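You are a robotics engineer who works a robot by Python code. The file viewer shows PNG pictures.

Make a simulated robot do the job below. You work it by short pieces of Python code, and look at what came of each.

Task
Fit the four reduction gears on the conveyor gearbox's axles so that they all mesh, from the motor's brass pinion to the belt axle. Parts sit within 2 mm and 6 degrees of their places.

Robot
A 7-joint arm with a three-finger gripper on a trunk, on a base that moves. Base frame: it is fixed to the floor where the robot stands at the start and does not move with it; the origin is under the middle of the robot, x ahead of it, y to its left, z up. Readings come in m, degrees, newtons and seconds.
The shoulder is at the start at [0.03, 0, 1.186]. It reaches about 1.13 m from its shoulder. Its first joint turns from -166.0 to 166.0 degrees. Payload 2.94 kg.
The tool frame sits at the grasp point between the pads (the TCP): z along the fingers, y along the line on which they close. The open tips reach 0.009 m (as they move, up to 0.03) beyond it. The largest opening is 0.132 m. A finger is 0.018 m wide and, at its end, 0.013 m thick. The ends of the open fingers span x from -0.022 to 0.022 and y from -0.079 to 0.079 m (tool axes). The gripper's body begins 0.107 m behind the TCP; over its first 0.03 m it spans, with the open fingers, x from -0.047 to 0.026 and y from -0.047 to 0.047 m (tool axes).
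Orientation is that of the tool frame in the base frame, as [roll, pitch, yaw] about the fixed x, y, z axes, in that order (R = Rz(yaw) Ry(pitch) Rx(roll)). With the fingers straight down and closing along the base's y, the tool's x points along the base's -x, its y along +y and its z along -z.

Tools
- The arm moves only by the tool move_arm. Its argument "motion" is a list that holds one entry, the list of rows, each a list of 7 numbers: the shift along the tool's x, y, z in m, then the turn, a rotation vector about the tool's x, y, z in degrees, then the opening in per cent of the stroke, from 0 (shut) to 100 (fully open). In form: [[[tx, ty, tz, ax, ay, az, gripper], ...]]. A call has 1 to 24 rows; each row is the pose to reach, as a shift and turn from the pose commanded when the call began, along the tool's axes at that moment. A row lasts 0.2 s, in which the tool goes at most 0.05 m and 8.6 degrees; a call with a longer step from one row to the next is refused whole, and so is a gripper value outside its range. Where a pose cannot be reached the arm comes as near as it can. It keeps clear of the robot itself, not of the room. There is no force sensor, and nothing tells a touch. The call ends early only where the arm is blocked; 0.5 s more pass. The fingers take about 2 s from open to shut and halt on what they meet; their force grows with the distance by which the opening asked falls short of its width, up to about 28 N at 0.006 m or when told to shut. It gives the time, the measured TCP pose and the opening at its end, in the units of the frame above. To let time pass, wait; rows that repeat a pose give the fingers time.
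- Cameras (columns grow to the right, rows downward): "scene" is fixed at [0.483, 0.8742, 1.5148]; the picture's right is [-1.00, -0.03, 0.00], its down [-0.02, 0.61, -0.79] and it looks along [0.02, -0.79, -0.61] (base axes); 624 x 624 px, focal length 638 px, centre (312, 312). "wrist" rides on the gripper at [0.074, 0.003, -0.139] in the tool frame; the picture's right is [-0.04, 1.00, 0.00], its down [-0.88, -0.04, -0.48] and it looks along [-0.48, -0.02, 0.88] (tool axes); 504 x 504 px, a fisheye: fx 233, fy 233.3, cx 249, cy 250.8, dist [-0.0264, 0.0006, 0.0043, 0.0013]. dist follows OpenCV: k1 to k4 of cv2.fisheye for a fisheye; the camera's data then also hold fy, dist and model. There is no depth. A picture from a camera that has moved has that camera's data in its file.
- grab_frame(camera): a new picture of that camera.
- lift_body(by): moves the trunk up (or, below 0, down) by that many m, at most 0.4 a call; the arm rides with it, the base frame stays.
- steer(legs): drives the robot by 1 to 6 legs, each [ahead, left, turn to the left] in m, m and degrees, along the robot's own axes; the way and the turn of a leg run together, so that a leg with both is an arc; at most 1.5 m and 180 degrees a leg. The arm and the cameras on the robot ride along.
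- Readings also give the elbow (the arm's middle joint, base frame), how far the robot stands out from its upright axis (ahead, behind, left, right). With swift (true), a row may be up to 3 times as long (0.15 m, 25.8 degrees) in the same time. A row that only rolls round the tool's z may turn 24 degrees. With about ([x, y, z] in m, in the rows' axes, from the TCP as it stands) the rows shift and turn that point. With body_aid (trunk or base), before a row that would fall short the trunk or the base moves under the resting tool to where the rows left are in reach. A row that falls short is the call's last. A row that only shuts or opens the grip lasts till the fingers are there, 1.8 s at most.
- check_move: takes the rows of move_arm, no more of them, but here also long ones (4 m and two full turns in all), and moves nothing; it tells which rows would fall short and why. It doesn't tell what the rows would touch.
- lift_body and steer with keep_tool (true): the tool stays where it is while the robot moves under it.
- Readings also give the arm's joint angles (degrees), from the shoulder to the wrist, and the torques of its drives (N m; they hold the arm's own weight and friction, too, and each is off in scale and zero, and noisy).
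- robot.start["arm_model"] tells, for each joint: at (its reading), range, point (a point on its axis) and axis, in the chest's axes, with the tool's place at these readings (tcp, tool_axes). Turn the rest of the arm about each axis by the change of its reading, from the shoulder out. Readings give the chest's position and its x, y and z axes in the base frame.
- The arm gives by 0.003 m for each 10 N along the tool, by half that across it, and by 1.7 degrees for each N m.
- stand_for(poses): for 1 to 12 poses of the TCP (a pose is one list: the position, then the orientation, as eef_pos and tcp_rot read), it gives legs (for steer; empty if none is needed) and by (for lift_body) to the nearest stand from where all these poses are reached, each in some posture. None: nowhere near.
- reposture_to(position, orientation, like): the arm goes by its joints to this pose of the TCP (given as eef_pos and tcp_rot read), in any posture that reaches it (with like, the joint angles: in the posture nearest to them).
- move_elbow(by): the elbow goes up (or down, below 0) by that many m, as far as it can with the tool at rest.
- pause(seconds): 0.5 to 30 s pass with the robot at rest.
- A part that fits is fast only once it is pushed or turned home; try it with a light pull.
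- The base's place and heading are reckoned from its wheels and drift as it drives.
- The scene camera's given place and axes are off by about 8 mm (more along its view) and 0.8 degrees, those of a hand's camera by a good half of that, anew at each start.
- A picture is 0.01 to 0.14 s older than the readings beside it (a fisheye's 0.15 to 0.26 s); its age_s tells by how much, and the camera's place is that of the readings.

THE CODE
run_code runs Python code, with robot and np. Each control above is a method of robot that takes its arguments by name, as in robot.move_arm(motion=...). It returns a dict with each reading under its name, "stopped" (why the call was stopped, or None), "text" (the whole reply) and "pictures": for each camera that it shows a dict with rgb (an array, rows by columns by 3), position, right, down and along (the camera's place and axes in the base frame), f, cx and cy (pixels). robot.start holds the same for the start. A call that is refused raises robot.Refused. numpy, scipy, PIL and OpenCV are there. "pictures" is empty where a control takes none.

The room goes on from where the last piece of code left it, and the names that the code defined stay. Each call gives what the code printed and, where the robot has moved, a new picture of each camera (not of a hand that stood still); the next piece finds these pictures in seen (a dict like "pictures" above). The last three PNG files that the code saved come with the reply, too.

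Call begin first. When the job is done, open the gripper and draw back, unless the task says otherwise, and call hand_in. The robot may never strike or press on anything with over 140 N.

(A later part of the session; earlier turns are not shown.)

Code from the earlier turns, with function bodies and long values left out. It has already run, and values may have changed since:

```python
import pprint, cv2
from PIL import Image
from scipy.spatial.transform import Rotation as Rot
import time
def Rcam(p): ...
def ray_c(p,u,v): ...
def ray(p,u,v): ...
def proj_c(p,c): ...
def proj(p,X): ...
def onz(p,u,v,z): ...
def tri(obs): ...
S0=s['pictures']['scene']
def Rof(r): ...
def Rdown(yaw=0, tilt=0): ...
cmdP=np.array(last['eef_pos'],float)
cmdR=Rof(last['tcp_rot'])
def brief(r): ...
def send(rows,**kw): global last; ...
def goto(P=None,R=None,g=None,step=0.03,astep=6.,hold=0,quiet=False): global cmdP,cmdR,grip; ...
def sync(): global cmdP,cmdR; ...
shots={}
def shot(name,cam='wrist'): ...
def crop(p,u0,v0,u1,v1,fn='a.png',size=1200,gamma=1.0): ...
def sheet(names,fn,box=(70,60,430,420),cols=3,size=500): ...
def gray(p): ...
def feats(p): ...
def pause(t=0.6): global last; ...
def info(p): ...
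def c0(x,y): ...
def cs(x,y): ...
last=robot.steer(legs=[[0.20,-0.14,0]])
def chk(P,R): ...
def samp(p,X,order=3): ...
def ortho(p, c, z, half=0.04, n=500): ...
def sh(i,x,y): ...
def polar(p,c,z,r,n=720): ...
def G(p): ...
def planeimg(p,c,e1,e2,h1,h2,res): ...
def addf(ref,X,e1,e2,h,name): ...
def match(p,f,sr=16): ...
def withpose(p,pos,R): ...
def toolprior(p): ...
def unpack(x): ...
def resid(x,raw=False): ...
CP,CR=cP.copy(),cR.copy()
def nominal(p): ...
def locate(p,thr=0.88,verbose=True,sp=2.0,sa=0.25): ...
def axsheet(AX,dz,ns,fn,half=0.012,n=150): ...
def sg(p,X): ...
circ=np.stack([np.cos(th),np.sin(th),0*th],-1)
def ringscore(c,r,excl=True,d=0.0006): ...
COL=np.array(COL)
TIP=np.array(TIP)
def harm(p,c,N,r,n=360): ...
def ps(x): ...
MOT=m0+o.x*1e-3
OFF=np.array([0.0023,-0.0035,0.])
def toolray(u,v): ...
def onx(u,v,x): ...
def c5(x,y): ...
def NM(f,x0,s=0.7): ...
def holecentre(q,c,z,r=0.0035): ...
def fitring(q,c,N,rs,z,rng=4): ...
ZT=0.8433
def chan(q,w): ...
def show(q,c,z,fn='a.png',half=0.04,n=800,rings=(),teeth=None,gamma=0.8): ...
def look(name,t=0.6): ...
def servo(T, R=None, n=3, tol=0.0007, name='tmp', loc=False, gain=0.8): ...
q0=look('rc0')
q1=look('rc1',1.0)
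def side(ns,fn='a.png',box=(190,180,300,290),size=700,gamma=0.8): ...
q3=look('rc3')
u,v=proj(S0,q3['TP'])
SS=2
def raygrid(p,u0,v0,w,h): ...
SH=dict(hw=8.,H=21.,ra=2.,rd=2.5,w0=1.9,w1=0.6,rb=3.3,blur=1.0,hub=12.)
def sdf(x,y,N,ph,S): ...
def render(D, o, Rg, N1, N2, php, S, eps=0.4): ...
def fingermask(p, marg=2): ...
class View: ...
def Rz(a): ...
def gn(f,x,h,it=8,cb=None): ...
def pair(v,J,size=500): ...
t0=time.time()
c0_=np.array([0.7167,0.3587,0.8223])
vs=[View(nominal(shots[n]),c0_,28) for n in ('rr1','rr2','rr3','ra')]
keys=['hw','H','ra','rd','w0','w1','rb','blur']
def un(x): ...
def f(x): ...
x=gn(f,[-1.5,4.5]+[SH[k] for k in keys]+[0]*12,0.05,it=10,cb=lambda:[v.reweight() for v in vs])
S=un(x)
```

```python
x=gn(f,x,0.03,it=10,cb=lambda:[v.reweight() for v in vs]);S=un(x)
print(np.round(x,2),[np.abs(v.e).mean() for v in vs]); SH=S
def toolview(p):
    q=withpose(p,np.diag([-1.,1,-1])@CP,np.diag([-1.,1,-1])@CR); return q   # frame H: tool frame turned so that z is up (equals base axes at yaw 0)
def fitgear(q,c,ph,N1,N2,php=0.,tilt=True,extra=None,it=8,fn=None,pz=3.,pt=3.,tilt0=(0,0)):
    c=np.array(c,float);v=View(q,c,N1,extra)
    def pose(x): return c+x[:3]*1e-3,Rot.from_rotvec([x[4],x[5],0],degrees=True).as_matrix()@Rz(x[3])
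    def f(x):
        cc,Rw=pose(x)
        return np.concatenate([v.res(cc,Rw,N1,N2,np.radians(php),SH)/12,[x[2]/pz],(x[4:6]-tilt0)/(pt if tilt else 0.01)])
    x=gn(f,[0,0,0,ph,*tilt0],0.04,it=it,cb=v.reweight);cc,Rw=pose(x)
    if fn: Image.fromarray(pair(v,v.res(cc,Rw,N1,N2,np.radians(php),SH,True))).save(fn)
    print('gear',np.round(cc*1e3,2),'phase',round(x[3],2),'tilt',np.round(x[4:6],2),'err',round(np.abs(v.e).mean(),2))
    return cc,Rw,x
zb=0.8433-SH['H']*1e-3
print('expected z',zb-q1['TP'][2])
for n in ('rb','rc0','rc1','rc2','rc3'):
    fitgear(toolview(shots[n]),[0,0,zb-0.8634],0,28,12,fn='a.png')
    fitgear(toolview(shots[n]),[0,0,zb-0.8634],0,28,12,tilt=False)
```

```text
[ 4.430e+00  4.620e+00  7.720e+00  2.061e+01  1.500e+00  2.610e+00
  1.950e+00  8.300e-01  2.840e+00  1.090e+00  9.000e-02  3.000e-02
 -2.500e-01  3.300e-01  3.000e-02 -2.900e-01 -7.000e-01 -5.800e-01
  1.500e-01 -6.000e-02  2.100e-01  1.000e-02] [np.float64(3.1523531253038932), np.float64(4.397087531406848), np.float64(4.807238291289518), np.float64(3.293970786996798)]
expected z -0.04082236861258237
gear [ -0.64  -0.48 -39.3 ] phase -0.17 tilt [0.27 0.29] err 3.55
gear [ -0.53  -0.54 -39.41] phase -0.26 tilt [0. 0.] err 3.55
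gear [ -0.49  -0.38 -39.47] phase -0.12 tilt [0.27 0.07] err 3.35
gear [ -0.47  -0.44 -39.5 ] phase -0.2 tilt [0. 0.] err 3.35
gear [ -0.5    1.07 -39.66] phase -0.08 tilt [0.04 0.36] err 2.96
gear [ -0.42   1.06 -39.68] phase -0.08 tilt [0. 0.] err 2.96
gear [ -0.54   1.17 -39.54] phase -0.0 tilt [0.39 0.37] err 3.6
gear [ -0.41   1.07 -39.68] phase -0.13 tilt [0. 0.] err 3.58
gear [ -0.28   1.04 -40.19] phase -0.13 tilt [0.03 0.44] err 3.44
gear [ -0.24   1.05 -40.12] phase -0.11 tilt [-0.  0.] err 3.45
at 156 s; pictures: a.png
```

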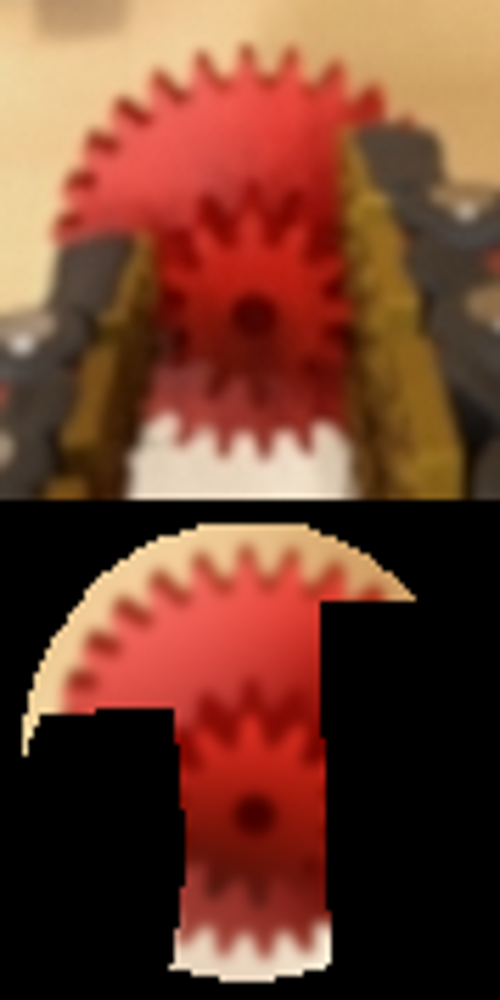

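```python
A=(COL[:,:2]*0.6+TIP[:,:2]*0.4); ZC=[0.831,0.8421,0.8533,0.8645]
DH=np.diag([-1.,1,-1])
def meshphase(c1,N1,ph1,c2,N2,near):
    al=np.degrees(np.arctan2(c2[1]-c1[1],c2[0]-c1[0]))
    ph=al+180+(180-N1*(ph1-al))/N2;pt=360/N2
    return ph+np.round((near-ph)/pt)*pt
def gearworld(q,gH,RH):
    M=q['TR']@DH;c=q['TP']+M@gH;Rw=M@RH
    return c,Rw,np.degrees(np.arctan2(Rw[1,0],Rw[0,0]))
def gstate(name,ax,ph,zc):
    pause(0.5);p=shot(name);q=locate(p,verbose=False);c,Rw,a=gearworld(q,gH,RH)
    e=(c[:2]-ax)*1e3
    print(f'{name}: dxy {e[0]:+.2f} {e[1]:+.2f} h {1e3*(c[2]-zc):.2f} dphase {a-ph:+.2f} tilt {np.round(np.degrees(Rw[:2,2]),2)} z-cmd {1e3*(q["TP"][2]-cmdP[2]):+.2f} w {last["gripper_width"]} tq {last["joint torques"][1:4]}')
    return q,c,Rw,a
def align(name,ax,ph,zc,h,n=4,tol=0.3,gain=0.75):
    for i in range(n+1):
        q,c,Rw,a=gstate(name,ax,ph,zc)
        e=np.r_[ax-c[:2],zc+h-c[2]];er=Rot.from_matrix(Rz(ph)@Rw.T).as_rotvec(degrees=True)
        if (np.abs(e[:2]).max()<tol*1e-3 and abs(e[2])<0.001 and abs(er[2])<0.3 and np.abs(er[:2]).max()<0.5) or i==n: break
        goto(cmdP+gain*e,Rot.from_rotvec(er*gain*(np.abs(er)>[0.35,0.35,0.15]),degrees=True).as_matrix()@cmdR,quiet=True)
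    return q
gH=np.array([-0.0002,0.00105,-0.0403]);RH=Rz(-0.1)
PH1=meshphase(MOT,12,8.45,A[0],28,-70);print(PH1)
goto([0.67,0.30,0.965],Rdown(0))
Rt=Rdown(PH1+0.1);T=np.r_[A[0],0]-OFF-Rt@DH@gH
goto([T[0],T[1],0.965],Rt)
q=align('p0',A[0],PH1,ZC[0],0.092,n=1);locate(shots['p0'])
h=sum(harm(q,MOT,12,r) for r in (0.011,0.012,0.013));print('motor phase',np.degrees(np.angle(h))/12,abs(h)/3)
fitgear(toolview(shots['p0']),gH,0,28,12,fn='b.png')
crop(q,130,100,370,340,gamma=0.8)
```

```text
-67.99652585592267
t 157.3 pos [0.6695, 0.2995, 0.9667] rot [-179.8, 0.1, -179.9] w 0.026 stop None
t 160.1 pos [0.6254, 0.0766, 0.9662] rot [-179.8, 0.5, 112.1] w 0.026 stop None
p0: dxy -0.76 +0.24 h 94.81 dphase -0.08 tilt [0.05 0.34] z-cmd +1.12 w 0.026 tq [-21.44, -20.58, -9.43]
p0: dxy +0.15 +0.36 h 93.09 dphase -0.06 tilt [0.07 0.36] z-cmd +1.50 w 0.026 tq [-21.8, -20.68, -9.59]
loc n 38 med 0.09 TCP [0.6284 0.0738 0.9644] vs cmd [ 1.94 -2.7   1.5 ] rot vs cmd [-0.36  0.07 -0.06] sd [0.11 0.12 0.16 0.03 0.05 0.03]
motor phase 8.8557089463016 21.819371955544867
gear [ -1.17   1.1  -38.47] phase -0.06 tilt [0.56 0.4 ] err 3.09
at 162 s; pictures: scene, wrist, b.png, a.png
```

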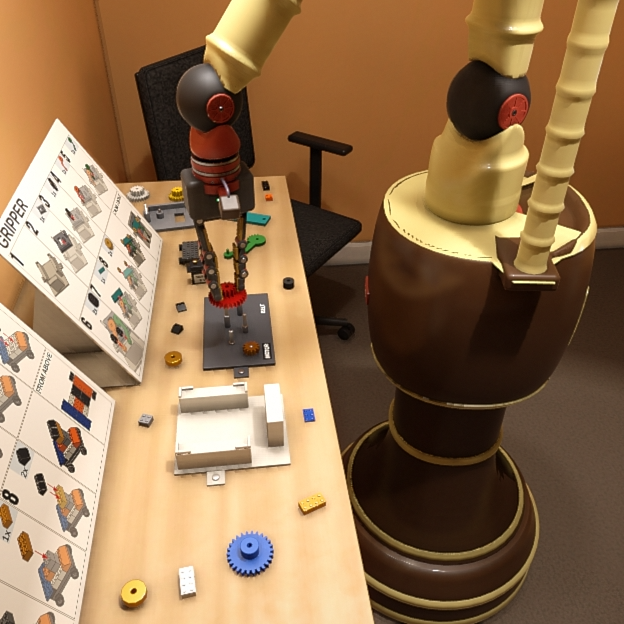

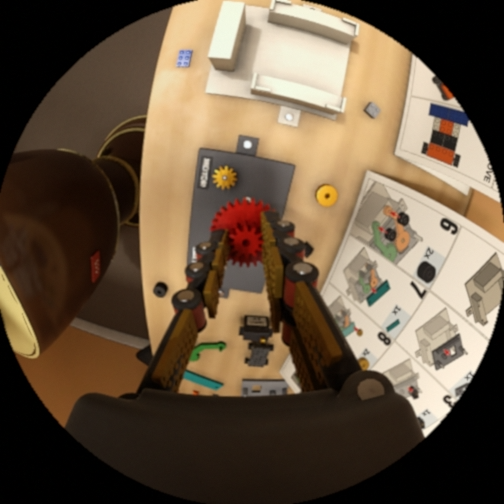

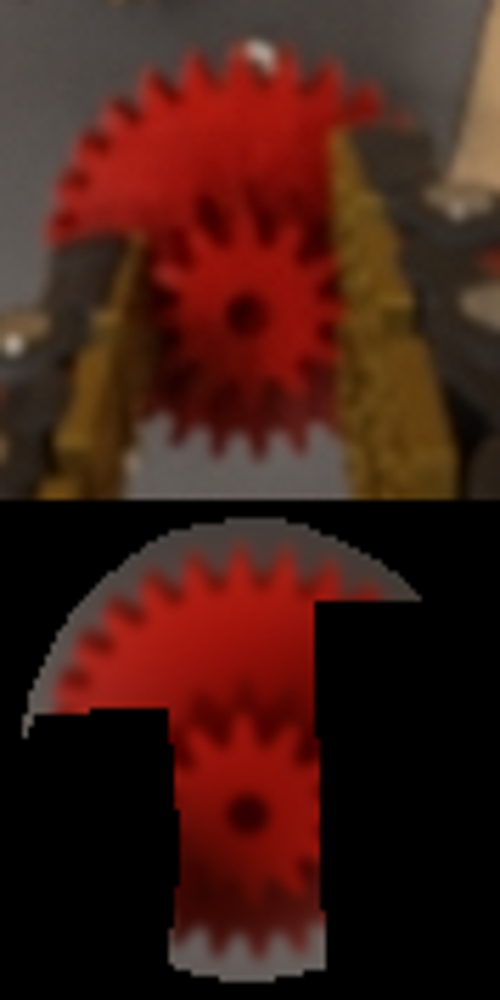

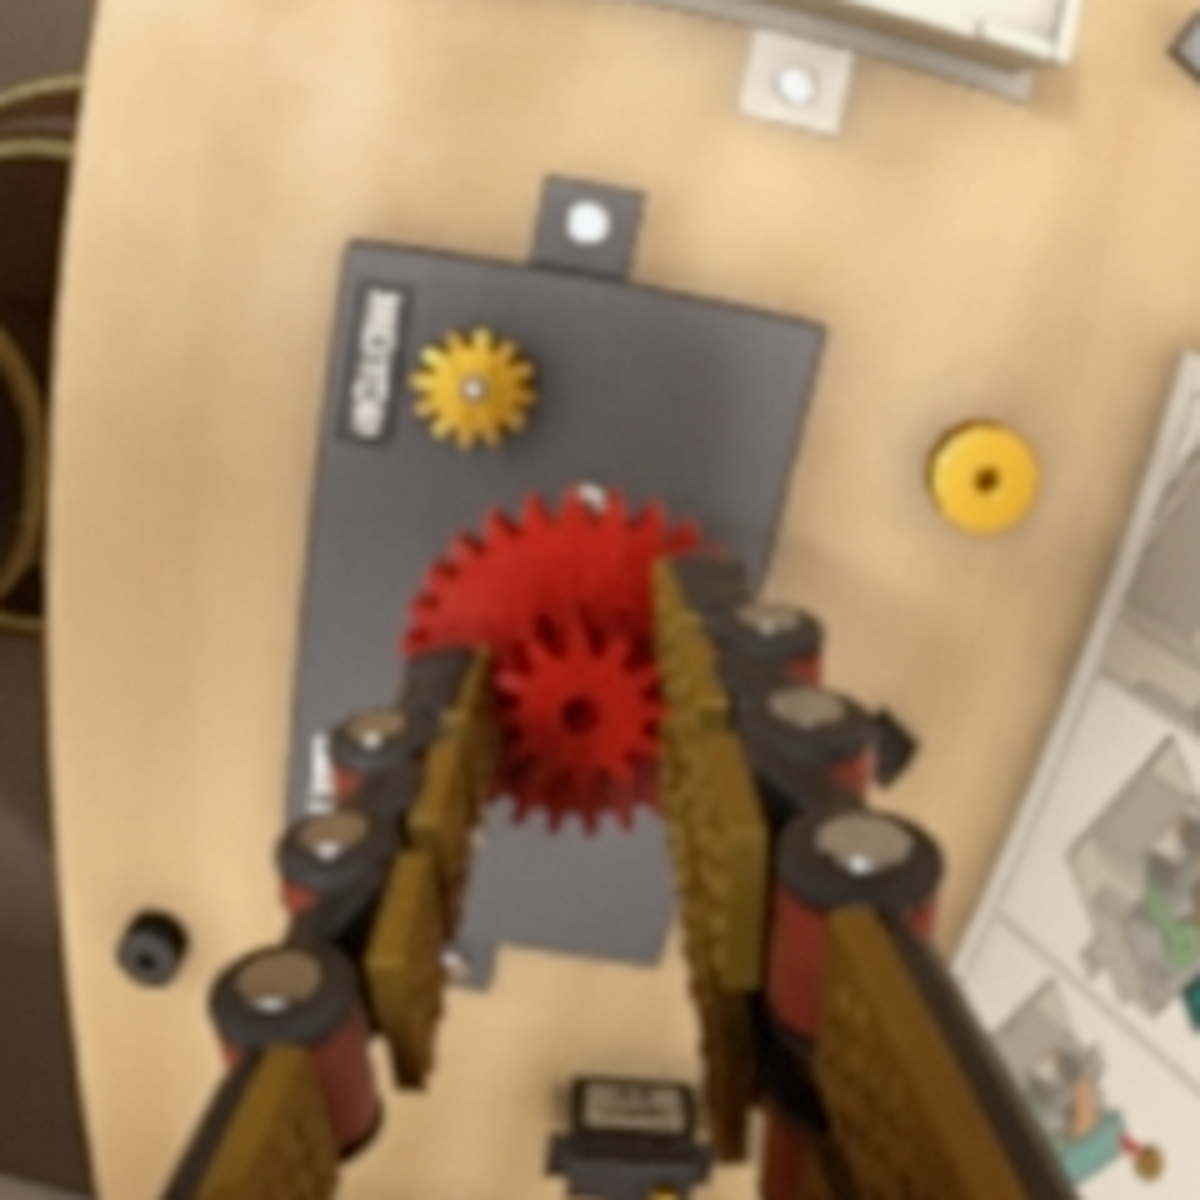

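```python
goto(cmdP+[0,0,-0.045],step=0.01)
q=align('p1',A[0],PH1,ZC[0],0.046,n=2,tol=0.5)
goto(cmdP+[0,0,-0.013],step=0.004)
q=align('p2',A[0],PH1,ZC[0],0.032,n=4);locate(shots['p2'])
def scrop(fn='b.png',box=(195,285,285,375),size=900,gamma=0.7):
    p=shot('stmp','scene');crop(p,*box,fn,size=size,gamma=gamma)
scrop()
crop(q,170,140,330,300,gamma=0.7,size=900)
```

```text
t 163.2 pos [0.6262, 0.0777, 0.9172] rot [-179.8, 0.3, 112.1] w 0.026 stop None
p1: dxy -1.19 +1.24 h 46.73 dphase -0.05 tilt [0.11 0.3 ] z-cmd +0.14 w 0.026 tq [-22.93, -20.41, -8.32]
p1: dxy +0.34 -0.16 h 47.04 dphase -0.04 tilt [0.11 0.31] z-cmd +1.01 w 0.026 tq [-23.25, -20.19, -7.75]
p1: dxy +0.28 -0.25 h 46.46 dphase -0.04 tilt [0.16 0.29] z-cmd +1.20 w 0.026 tq [-23.15, -20.66, -7.69]
t 167.0 pos [0.6278, 0.0759, 0.9039] rot [-179.8, 0.3, 112.1] w 0.026 stop None
p2: dxy +0.24 -0.42 h 32.25 dphase -0.03 tilt [0.16 0.25] z-cmd -0.01 w 0.026 tq [-22.67, -20.43, -8.18]
p2: dxy +0.23 -0.41 h 32.18 dphase -0.02 tilt [0.18 0.25] z-cmd +0.12 w 0.026 tq [-23.62, -20.13, -7.49]
p2: dxy +0.25 -0.40 h 32.17 dphase -0.03 tilt [0.17 0.28] z-cmd +0.24 w 0.026 tq [-23.73, -20.5, -7.73]
p2: dxy -0.77 -0.54 h 31.49 dphase -0.01 tilt [0.18 0.25] z-cmd -0.32 w 0.026 tq [-23.74, -20.24, -7.22]
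p2: dxy +0.22 -0.65 h 32.02 dphase -0.04 tilt [0.18 0.27] z-cmd -0.17 w 0.026 tq [-23.14, -20.19, -7.86]
loc n 31 med 0.13 TCP [0.6286 0.0728 0.9033] vs cmd [ 1.4  -4.3  -0.17] rot vs cmd [-0.27  0.18 -0.04] sd [0.09 0.07 0.13 0.04 0.05 0.03]
at 171 s; pictures: scene, wrist, b.png, a.png
```

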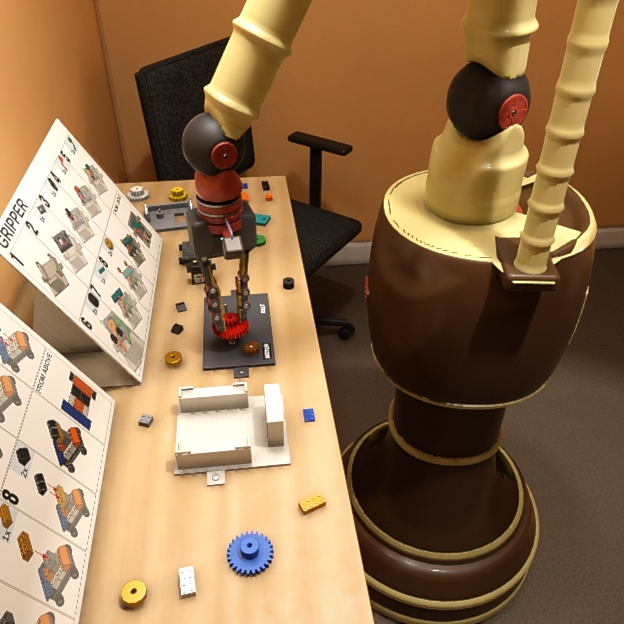

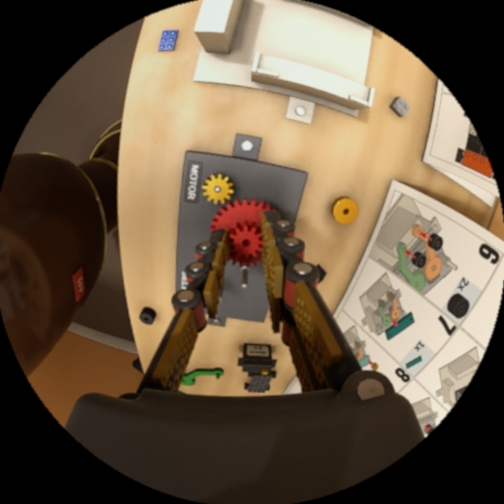

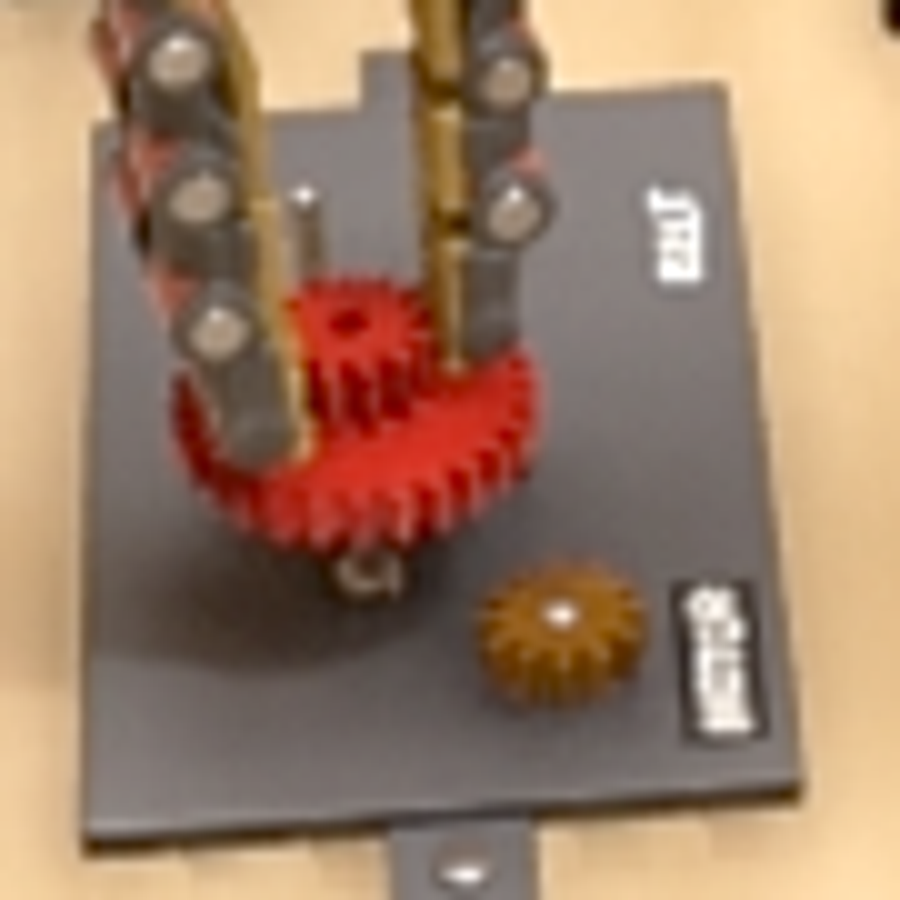

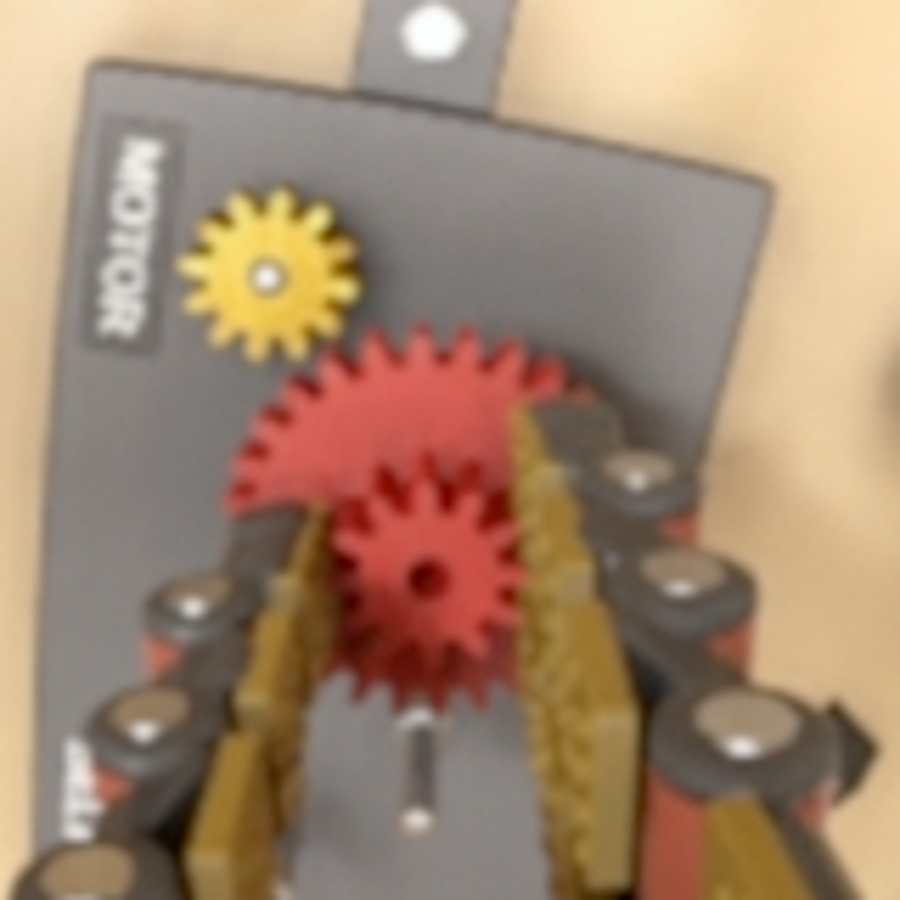

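```python
def slip(name,ch=(1,0,0)):
    q=chan(toolview(shots[name]),ch);h=holecentre(q,gH,gH[2]+SH['H']*1e-3)
    print('    hole in hand',np.round(h[:2]*1e3,2));return h
slip('p2')
def descend(tag,ax,ph,zc,hend,dz=0.002,gain=0.5,ch=(1,0,0),maxlag=1.6):
    q,c,Rw,a=gstate(tag+'s',ax,ph,zc);h0=slip(tag+'s',ch);lag0=q['TP'][2]-cmdP[2];i=0
    while c[2]-zc>hend+0.0006:
        e=ax-c[:2];e=e*(np.abs(e)>0.0003)*gain
        goto(cmdP+[e[0],e[1],-min(dz,c[2]-zc-hend)],quiet=True);i+=1
        q,c,Rw,a=gstate(f'{tag}{i}',ax,ph,zc);h=slip(f'{tag}{i}',ch)
        if np.linalg.norm(h-h0)>0.0006 or (q['TP'][2]-cmdP[2]-lag0)*1e3>maxlag or i>14 or last['stopped']:
            print('CHECK');break
    return q
q=descend('d',A[0],PH1,ZC[0],0.018)
scrop();crop(q,170,140,330,300,gamma=0.7,size=900)
```

```text
hole in hand [0.14 1.04]
ds: dxy +0.22 -0.65 h 32.00 dphase -0.04 tilt [0.18 0.28] z-cmd -0.18 w 0.026 tq [-23.69, -20.52, -7.6]
    hole in hand [0.11 1.06]
d1: dxy -0.86 +0.16 h 30.33 dphase -0.02 tilt [0.18 0.24] z-cmd +0.14 w 0.026 tq [-23.2, -20.84, -7.95]
    hole in hand [0.09 1.05]
d2: dxy +0.15 +0.15 h 28.38 dphase -0.03 tilt [0.17 0.27] z-cmd +0.19 w 0.026 tq [-23.23, -20.88, -8.04]
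    hole in hand [0.11 1.07]
d3: dxy +0.28 +0.10 h 27.57 dphase -0.04 tilt [0.18 0.27] z-cmd +1.38 w 0.026 tq [-23.85, -20.67, -7.68]
    hole in hand [0.09 1.09]
d4: dxy +0.02 +0.88 h 25.54 dphase -0.04 tilt [0.23 0.38] z-cmd +1.35 w 0.026 tq [-23.13, -20.47, -8.45]
    hole in hand [0.08 1.03]
d5: dxy +0.03 +0.50 h 23.43 dphase -0.04 tilt [0.24 0.42] z-cmd +1.24 w 0.026 tq [-24.73, -20.91, -8.01]
    hole in hand [0.1  1.02]
d6: dxy -0.02 +0.44 h 21.70 dphase -0.03 tilt [0.17 0.28] z-cmd +1.51 w 0.026 tq [-24.13, -20.67, -7.82]
    hole in hand [0.08 1.02]
CHECK
at 178 s; pictures: scene, wrist, b.png, a.png
```

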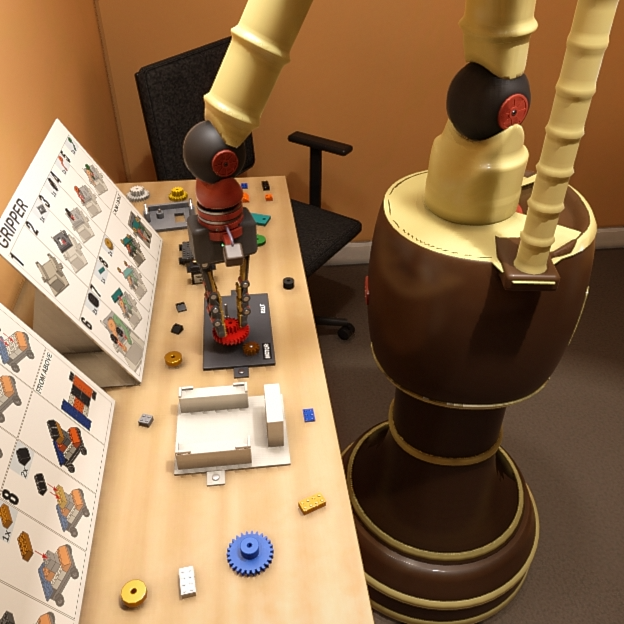

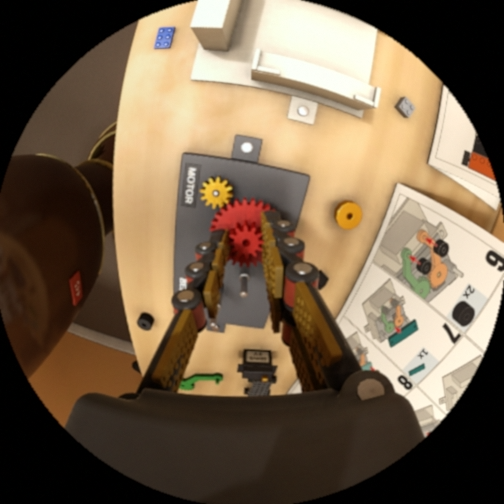

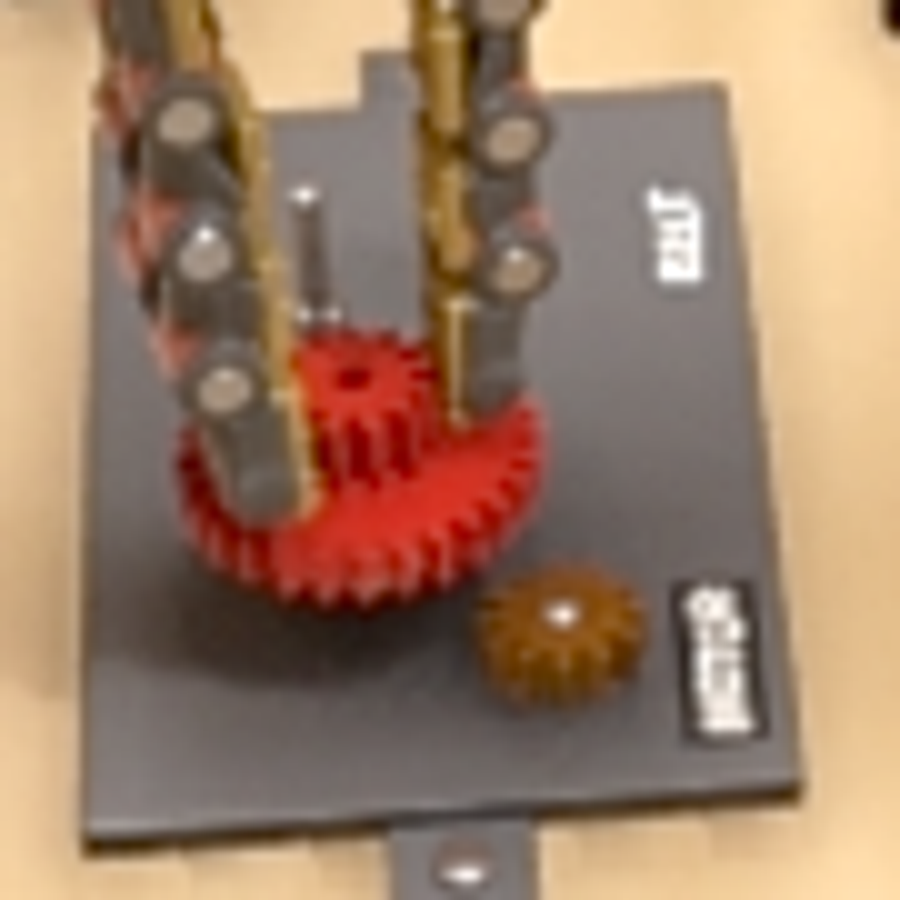

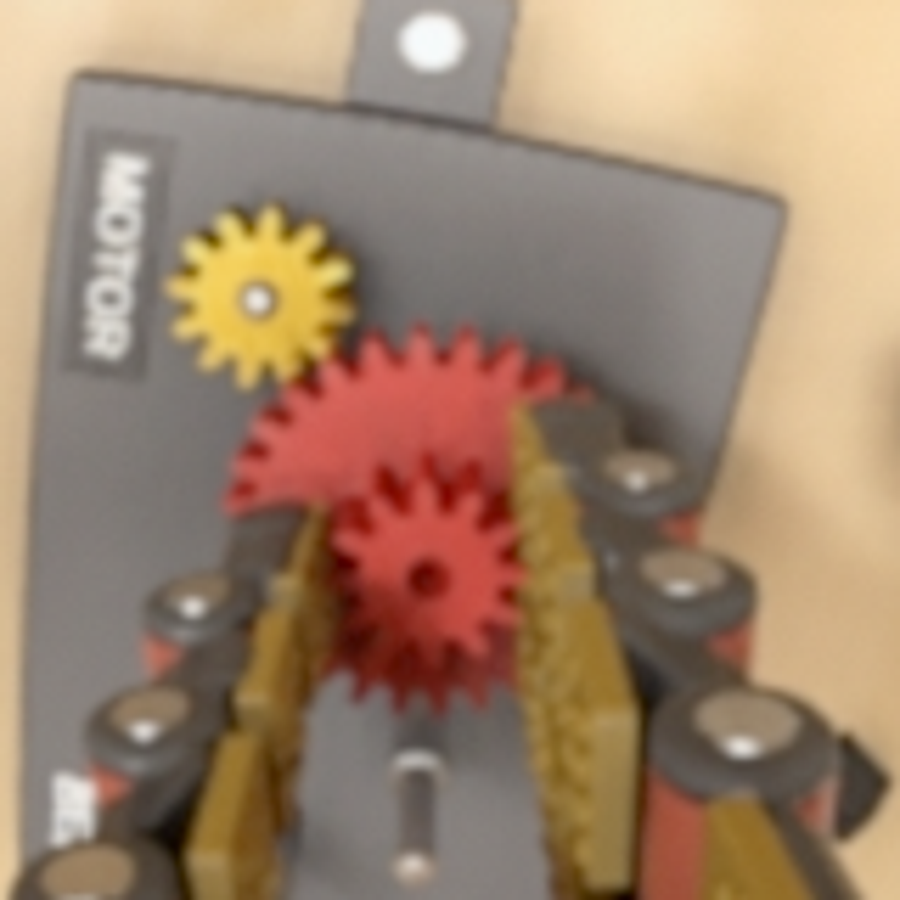

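```python
q=descend('e',A[0],PH1,ZC[0],0.003,gain=0.2)
scrop();crop(q,170,140,330,300,gamma=0.7,size=900)
```

```text
es: dxy +0.01 +0.44 h 21.73 dphase -0.03 tilt [0.18 0.28] z-cmd +1.54 w 0.026 tq [-23.71, -20.61, -7.64]
    hole in hand [0.08 1.02]
e1: dxy +0.32 +0.16 h 19.50 dphase -0.03 tilt [0.24 0.36] z-cmd +1.31 w 0.026 tq [-24.24, -21.96, -9.16]
    hole in hand [0.08 1.03]
e2: dxy +0.31 +0.08 h 17.35 dphase -0.03 tilt [0.15 0.33] z-cmd +1.16 w 0.026 tq [-24.32, -20.64, -7.86]
    hole in hand [0.1  1.03]
e3: dxy +0.21 +0.01 h 15.62 dphase -0.03 tilt [0.12 0.31] z-cmd +1.43 w 0.026 tq [-24.08, -20.39, -7.79]
    hole in hand [0.02 0.98]
e4: dxy +0.15 -0.10 h 12.66 dphase -0.02 tilt [0.11 0.28] z-cmd +0.47 w 0.026 tq [-23.84, -20.57, -7.28]
    hole in hand [0.07 0.99]
e5: dxy +0.13 -0.09 h 10.08 dphase -0.03 tilt [0.1  0.29] z-cmd -0.11 w 0.026 tq [-24.04, -20.21, -7.24]
    hole in hand [-0.  1.]
e6: dxy +0.09 -0.08 h 8.26 dphase -0.02 tilt [0.09 0.26] z-cmd +0.07 w 0.026 tq [-24.34, -19.98, -7.3]
    hole in hand [0.39 0.98]
e7: dxy +0.16 -0.10 h 6.63 dphase -0.03 tilt [0.24 0.11] z-cmd +0.44 w 0.026 tq [-23.61, -20.25, -7.23]
    hole in hand [0.06 0.96]
e8: dxy +0.21 -0.07 h 4.02 dphase -0.01 tilt [0.29 0.24] z-cmd -0.17 w 0.026 tq [-24.47, -20.84, -8.26]
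    hole in hand [-0.24  0.86]
e9: dxy -0.16 +0.17 h 3.58 dphase -0.02 tilt [0.11 0.31] z-cmd +0.42 w 0.026 tq [-23.94, -19.9, -6.91]
    hole in hand [-0.32  0.99]
at 188 s; pictures: scene, wrist, b.png, a.png
```

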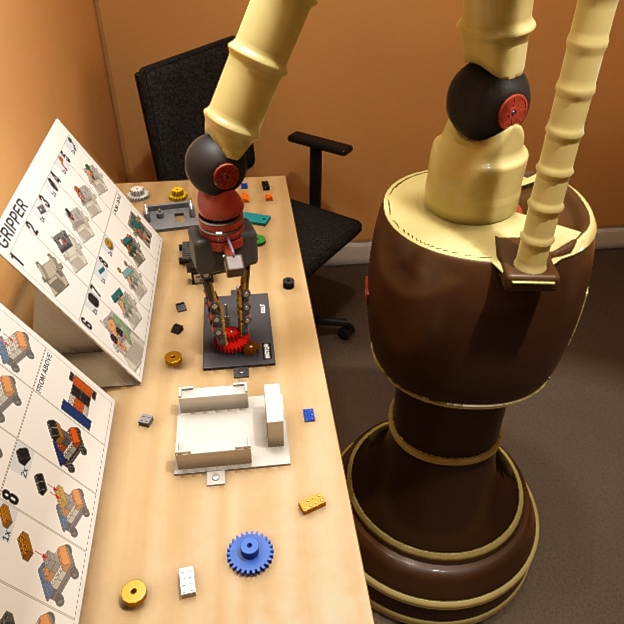

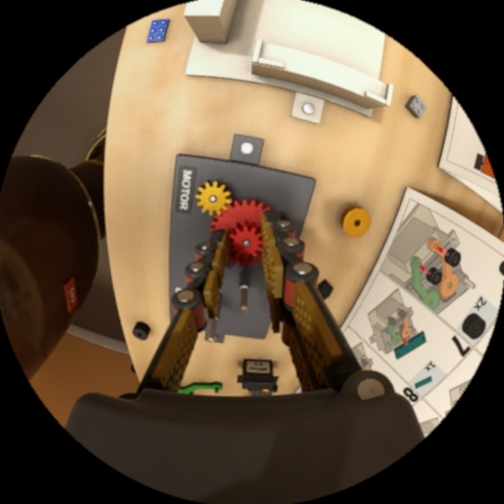

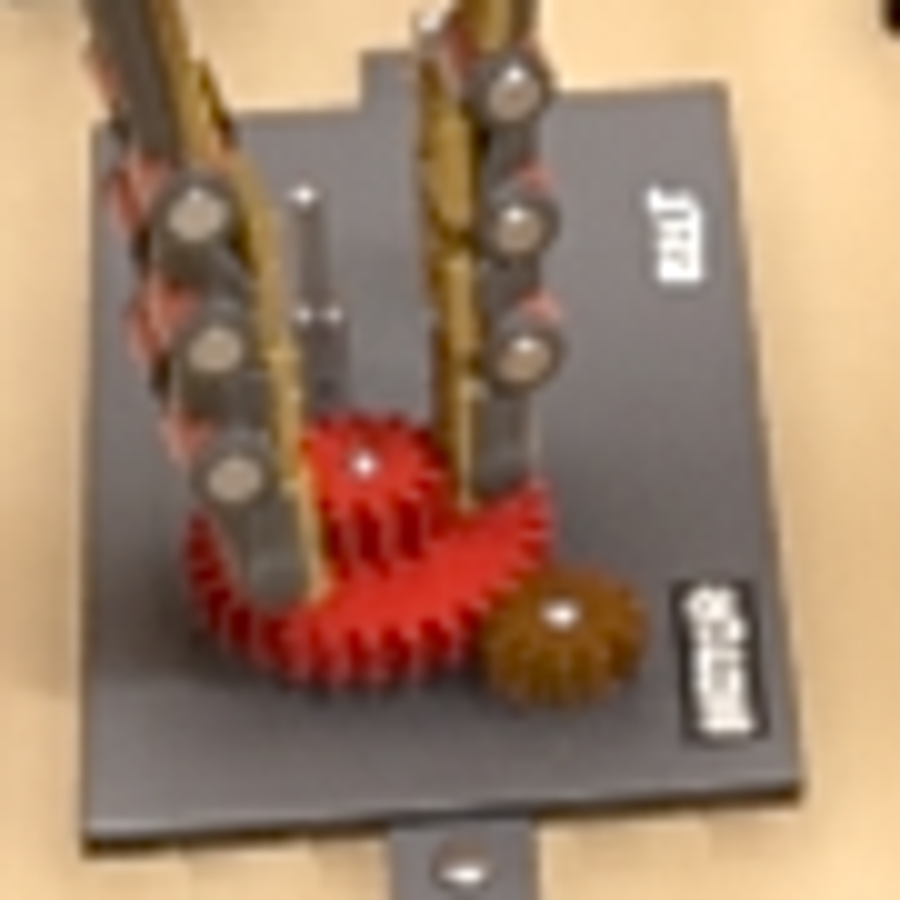

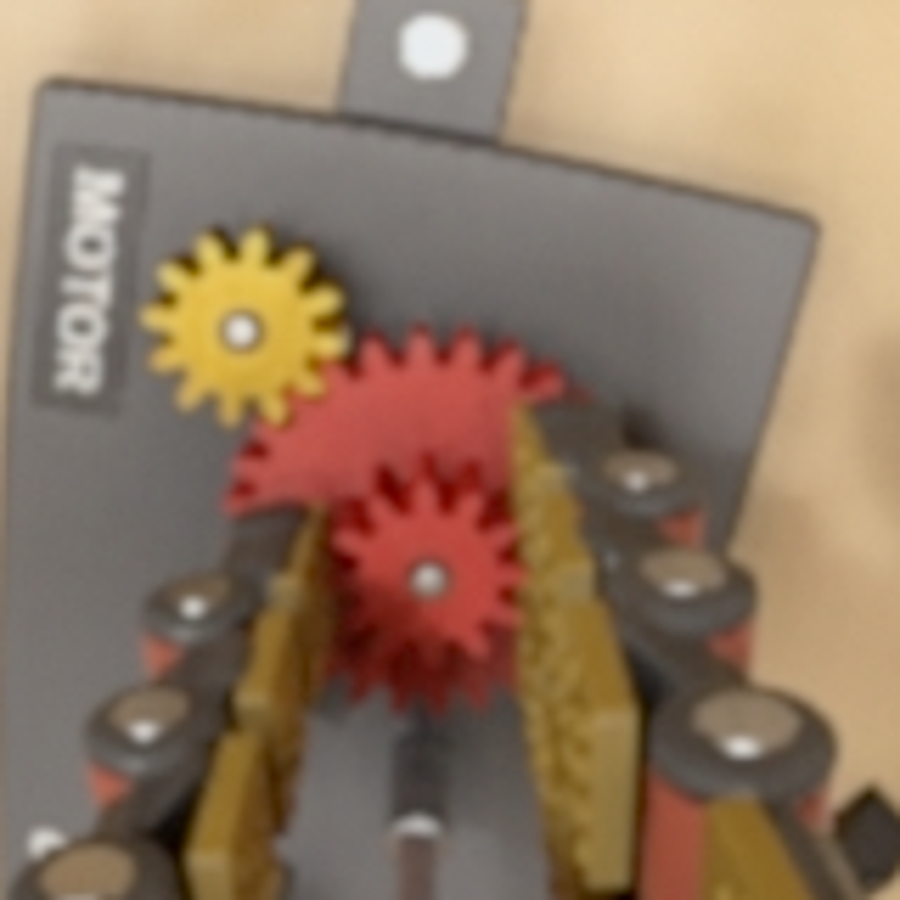

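```python
goto(cmdP+[0,0,-0.0016],quiet=True);gstate('e10',A[0],PH1,ZC[0])
goto(cmdP+[0,0,-0.0016],quiet=True);gstate('e11',A[0],PH1,ZC[0])
goto(g=27,hold=2);q,_,_,_=gstate('e12',A[0],PH1,ZC[0])
goto(cmdP+[0,0,0.03],step=0.006);goto(cmdP+[0,0,0.03],g=60,step=0.015,hold=3)
pause();q=locate(shot('v1'))
c,Rw,x=fitgear(q,np.r_[A[0],ZC[0]],PH1,28,12,fn='c.png');print(A[0],ZC[0],PH1)
scrop();crop(q,170,140,330,300,gamma=0.7,size=900)
```

```text
e10: dxy +0.28 +0.03 h 1.98 dphase -0.01 tilt [0.19 0.28] z-cmd +0.42 w 0.026 tq [-23.08, -19.6, -7.66]
e11: dxy +0.28 +0.02 h 1.97 dphase -0.01 tilt [0.16 0.25] z-cmd +2.00 w 0.026 tq [-22.58, -19.21, -6.79]
t 191.9 pos [0.6276, 0.0766, 0.87] rot [-179.7, 0.2, 112.2] w 0.0353 stop None
e12: dxy +0.18 -0.12 h -0.71 dphase -0.01 tilt [0.22 0.29] z-cmd -0.68 w 0.0353 tq [-24.23, -20.91, -6.56]
t 193.9 pos [0.6263, 0.0756, 0.9022] rot [-179.7, 0.2, 112.2] w 0.0353 stop None
t 195.2 pos [0.6263, 0.0768, 0.9299] rot [179.8, 0.1, 112.1] w 0.0788 stop None
loc n 30 med 0.15 TCP [0.6276 0.0725 0.9308] vs cmd [ 0.1  -4.1  -0.45] rot vs cmd [-0.08 -0.04 -0.05] sd [0.14 0.09 0.17 0.03 0.06 0.03]
gear [629.15  74.59 835.38] phase -68.07 tilt [0.09 0.04] err 4.87
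[0.62913754 0.07379843] 0.831 -67.99652585592267
at 196 s; pictures: scene, wrist, c.png, b.png, a.png
```

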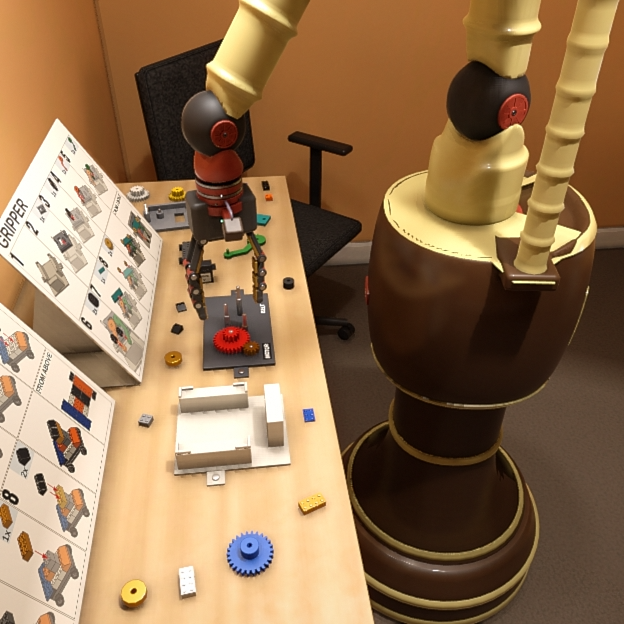

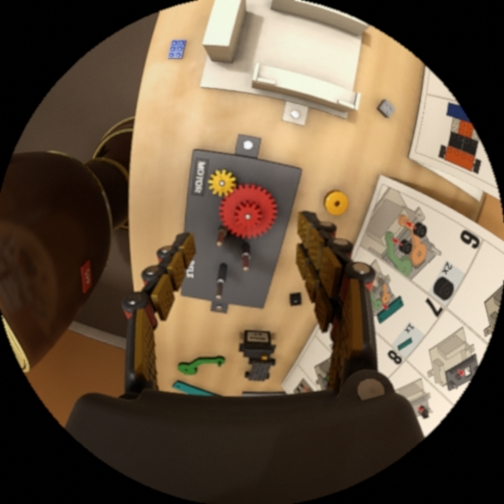

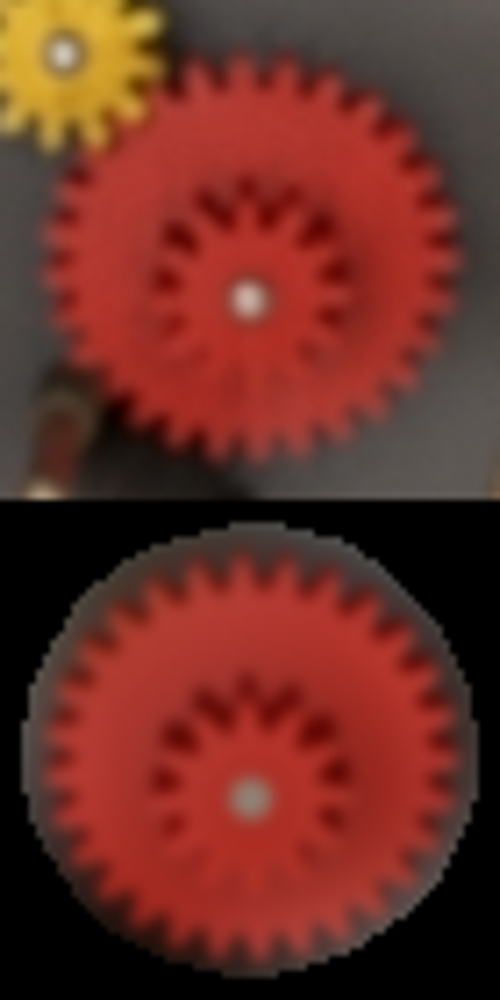

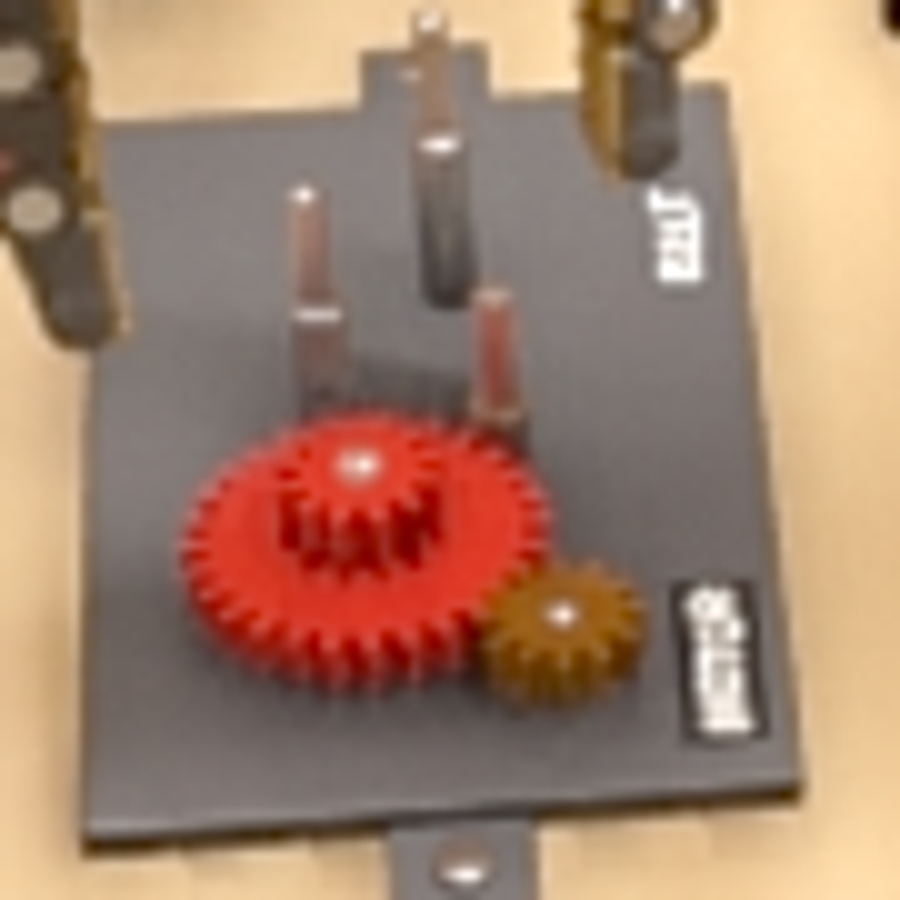

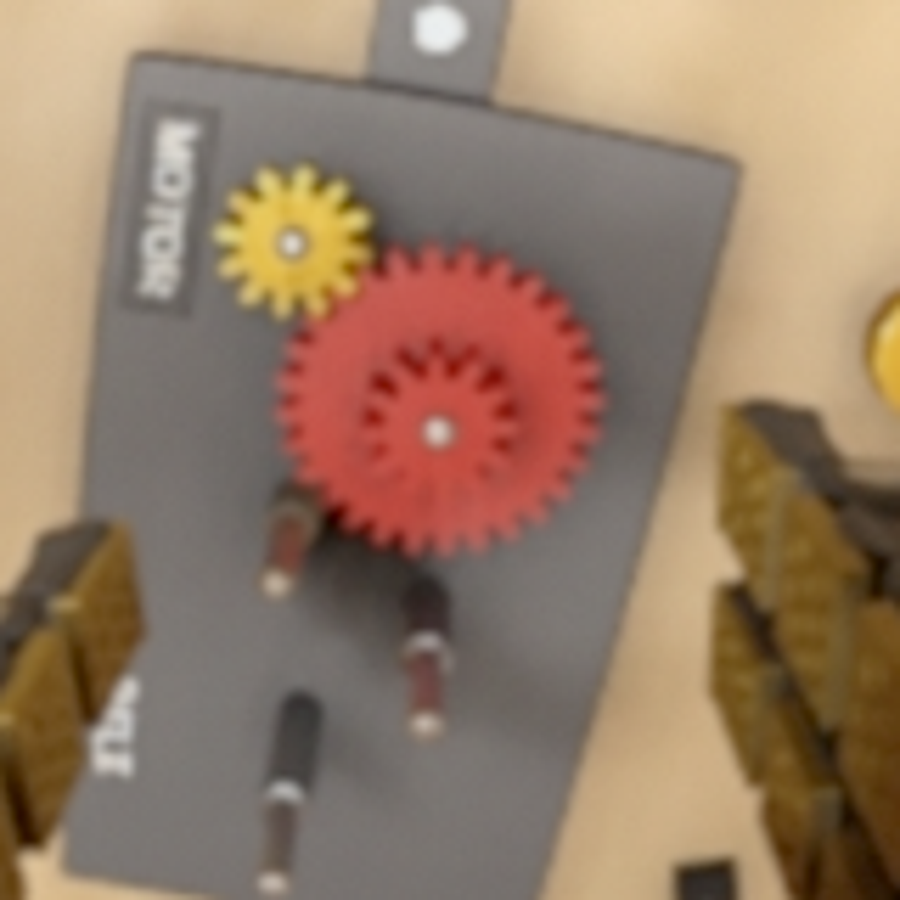

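```python
PR=-68.07
goto([0.64,0.0,0.99],Rdown(-30))
goto([0.70,-0.30,1.0],Rdown(0),g=36)
goto([0.911,-0.4377,0.97],Rdown(0))
goto([0.911,-0.4377,0.90],Rdown(0));q=look('wa')
def pinphase(q,c,N,z,ch=(.3,.5,.2)):
    q=chan(q,ch);h=holecentre(q,c,z);hh=sum(harm(q,h,N,(N+d)*1e-3) for d in (-1.5,-.5,.5))/3
    return h,np.degrees(np.angle(hh))/N,abs(hh)
for n in ('y1','y0','y4','wa'): print(pinphase(nominal(shots[n]),np.array([0.911,-0.4377,0]),14,ZT))
h,ph,_=pinphase(q,np.array([0.911,-0.4377,0]),14,ZT)
show(q,h,0.832,half=0.1,n=1000,rings=(0.026,0.04,0.05))
```

```text
t 197.7 pos [0.6396, -0.0011, 0.9895] rot [179.8, -0.1, 150.1] w 0.0788 stop None
t 201.0 pos [0.6997, -0.2995, 1.0002] rot [-179.9, -0.2, -179.9] w 0.0476 stop None
t 203.5 pos [0.9101, -0.4392, 0.9708] rot [180.0, -0.2, -179.9] w 0.0476 stop None
t 204.7 pos [0.9102, -0.4386, 0.8993] rot [180.0, -0.2, -179.9] w 0.0476 stop None
(array([ 0.91063016, -0.43813539,  0.8433    ]), np.float64(-5.18824999980467), np.float64(30.576889044241526))
(array([ 0.91080973, -0.437345  ,  0.8433    ]), np.float64(-5.218778370804997), np.float64(13.897989603417688))
(array([ 0.90968807, -0.43785361,  0.8433    ]), np.float64(-5.339960520993762), np.float64(11.128333614663672))
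(array([ 0.91033605, -0.4379746 ,  0.8433    ]), np.float64(-5.246611447038071), np.float64(19.308596486478276))
at 205 s; pictures: scene, wrist, a.png
```

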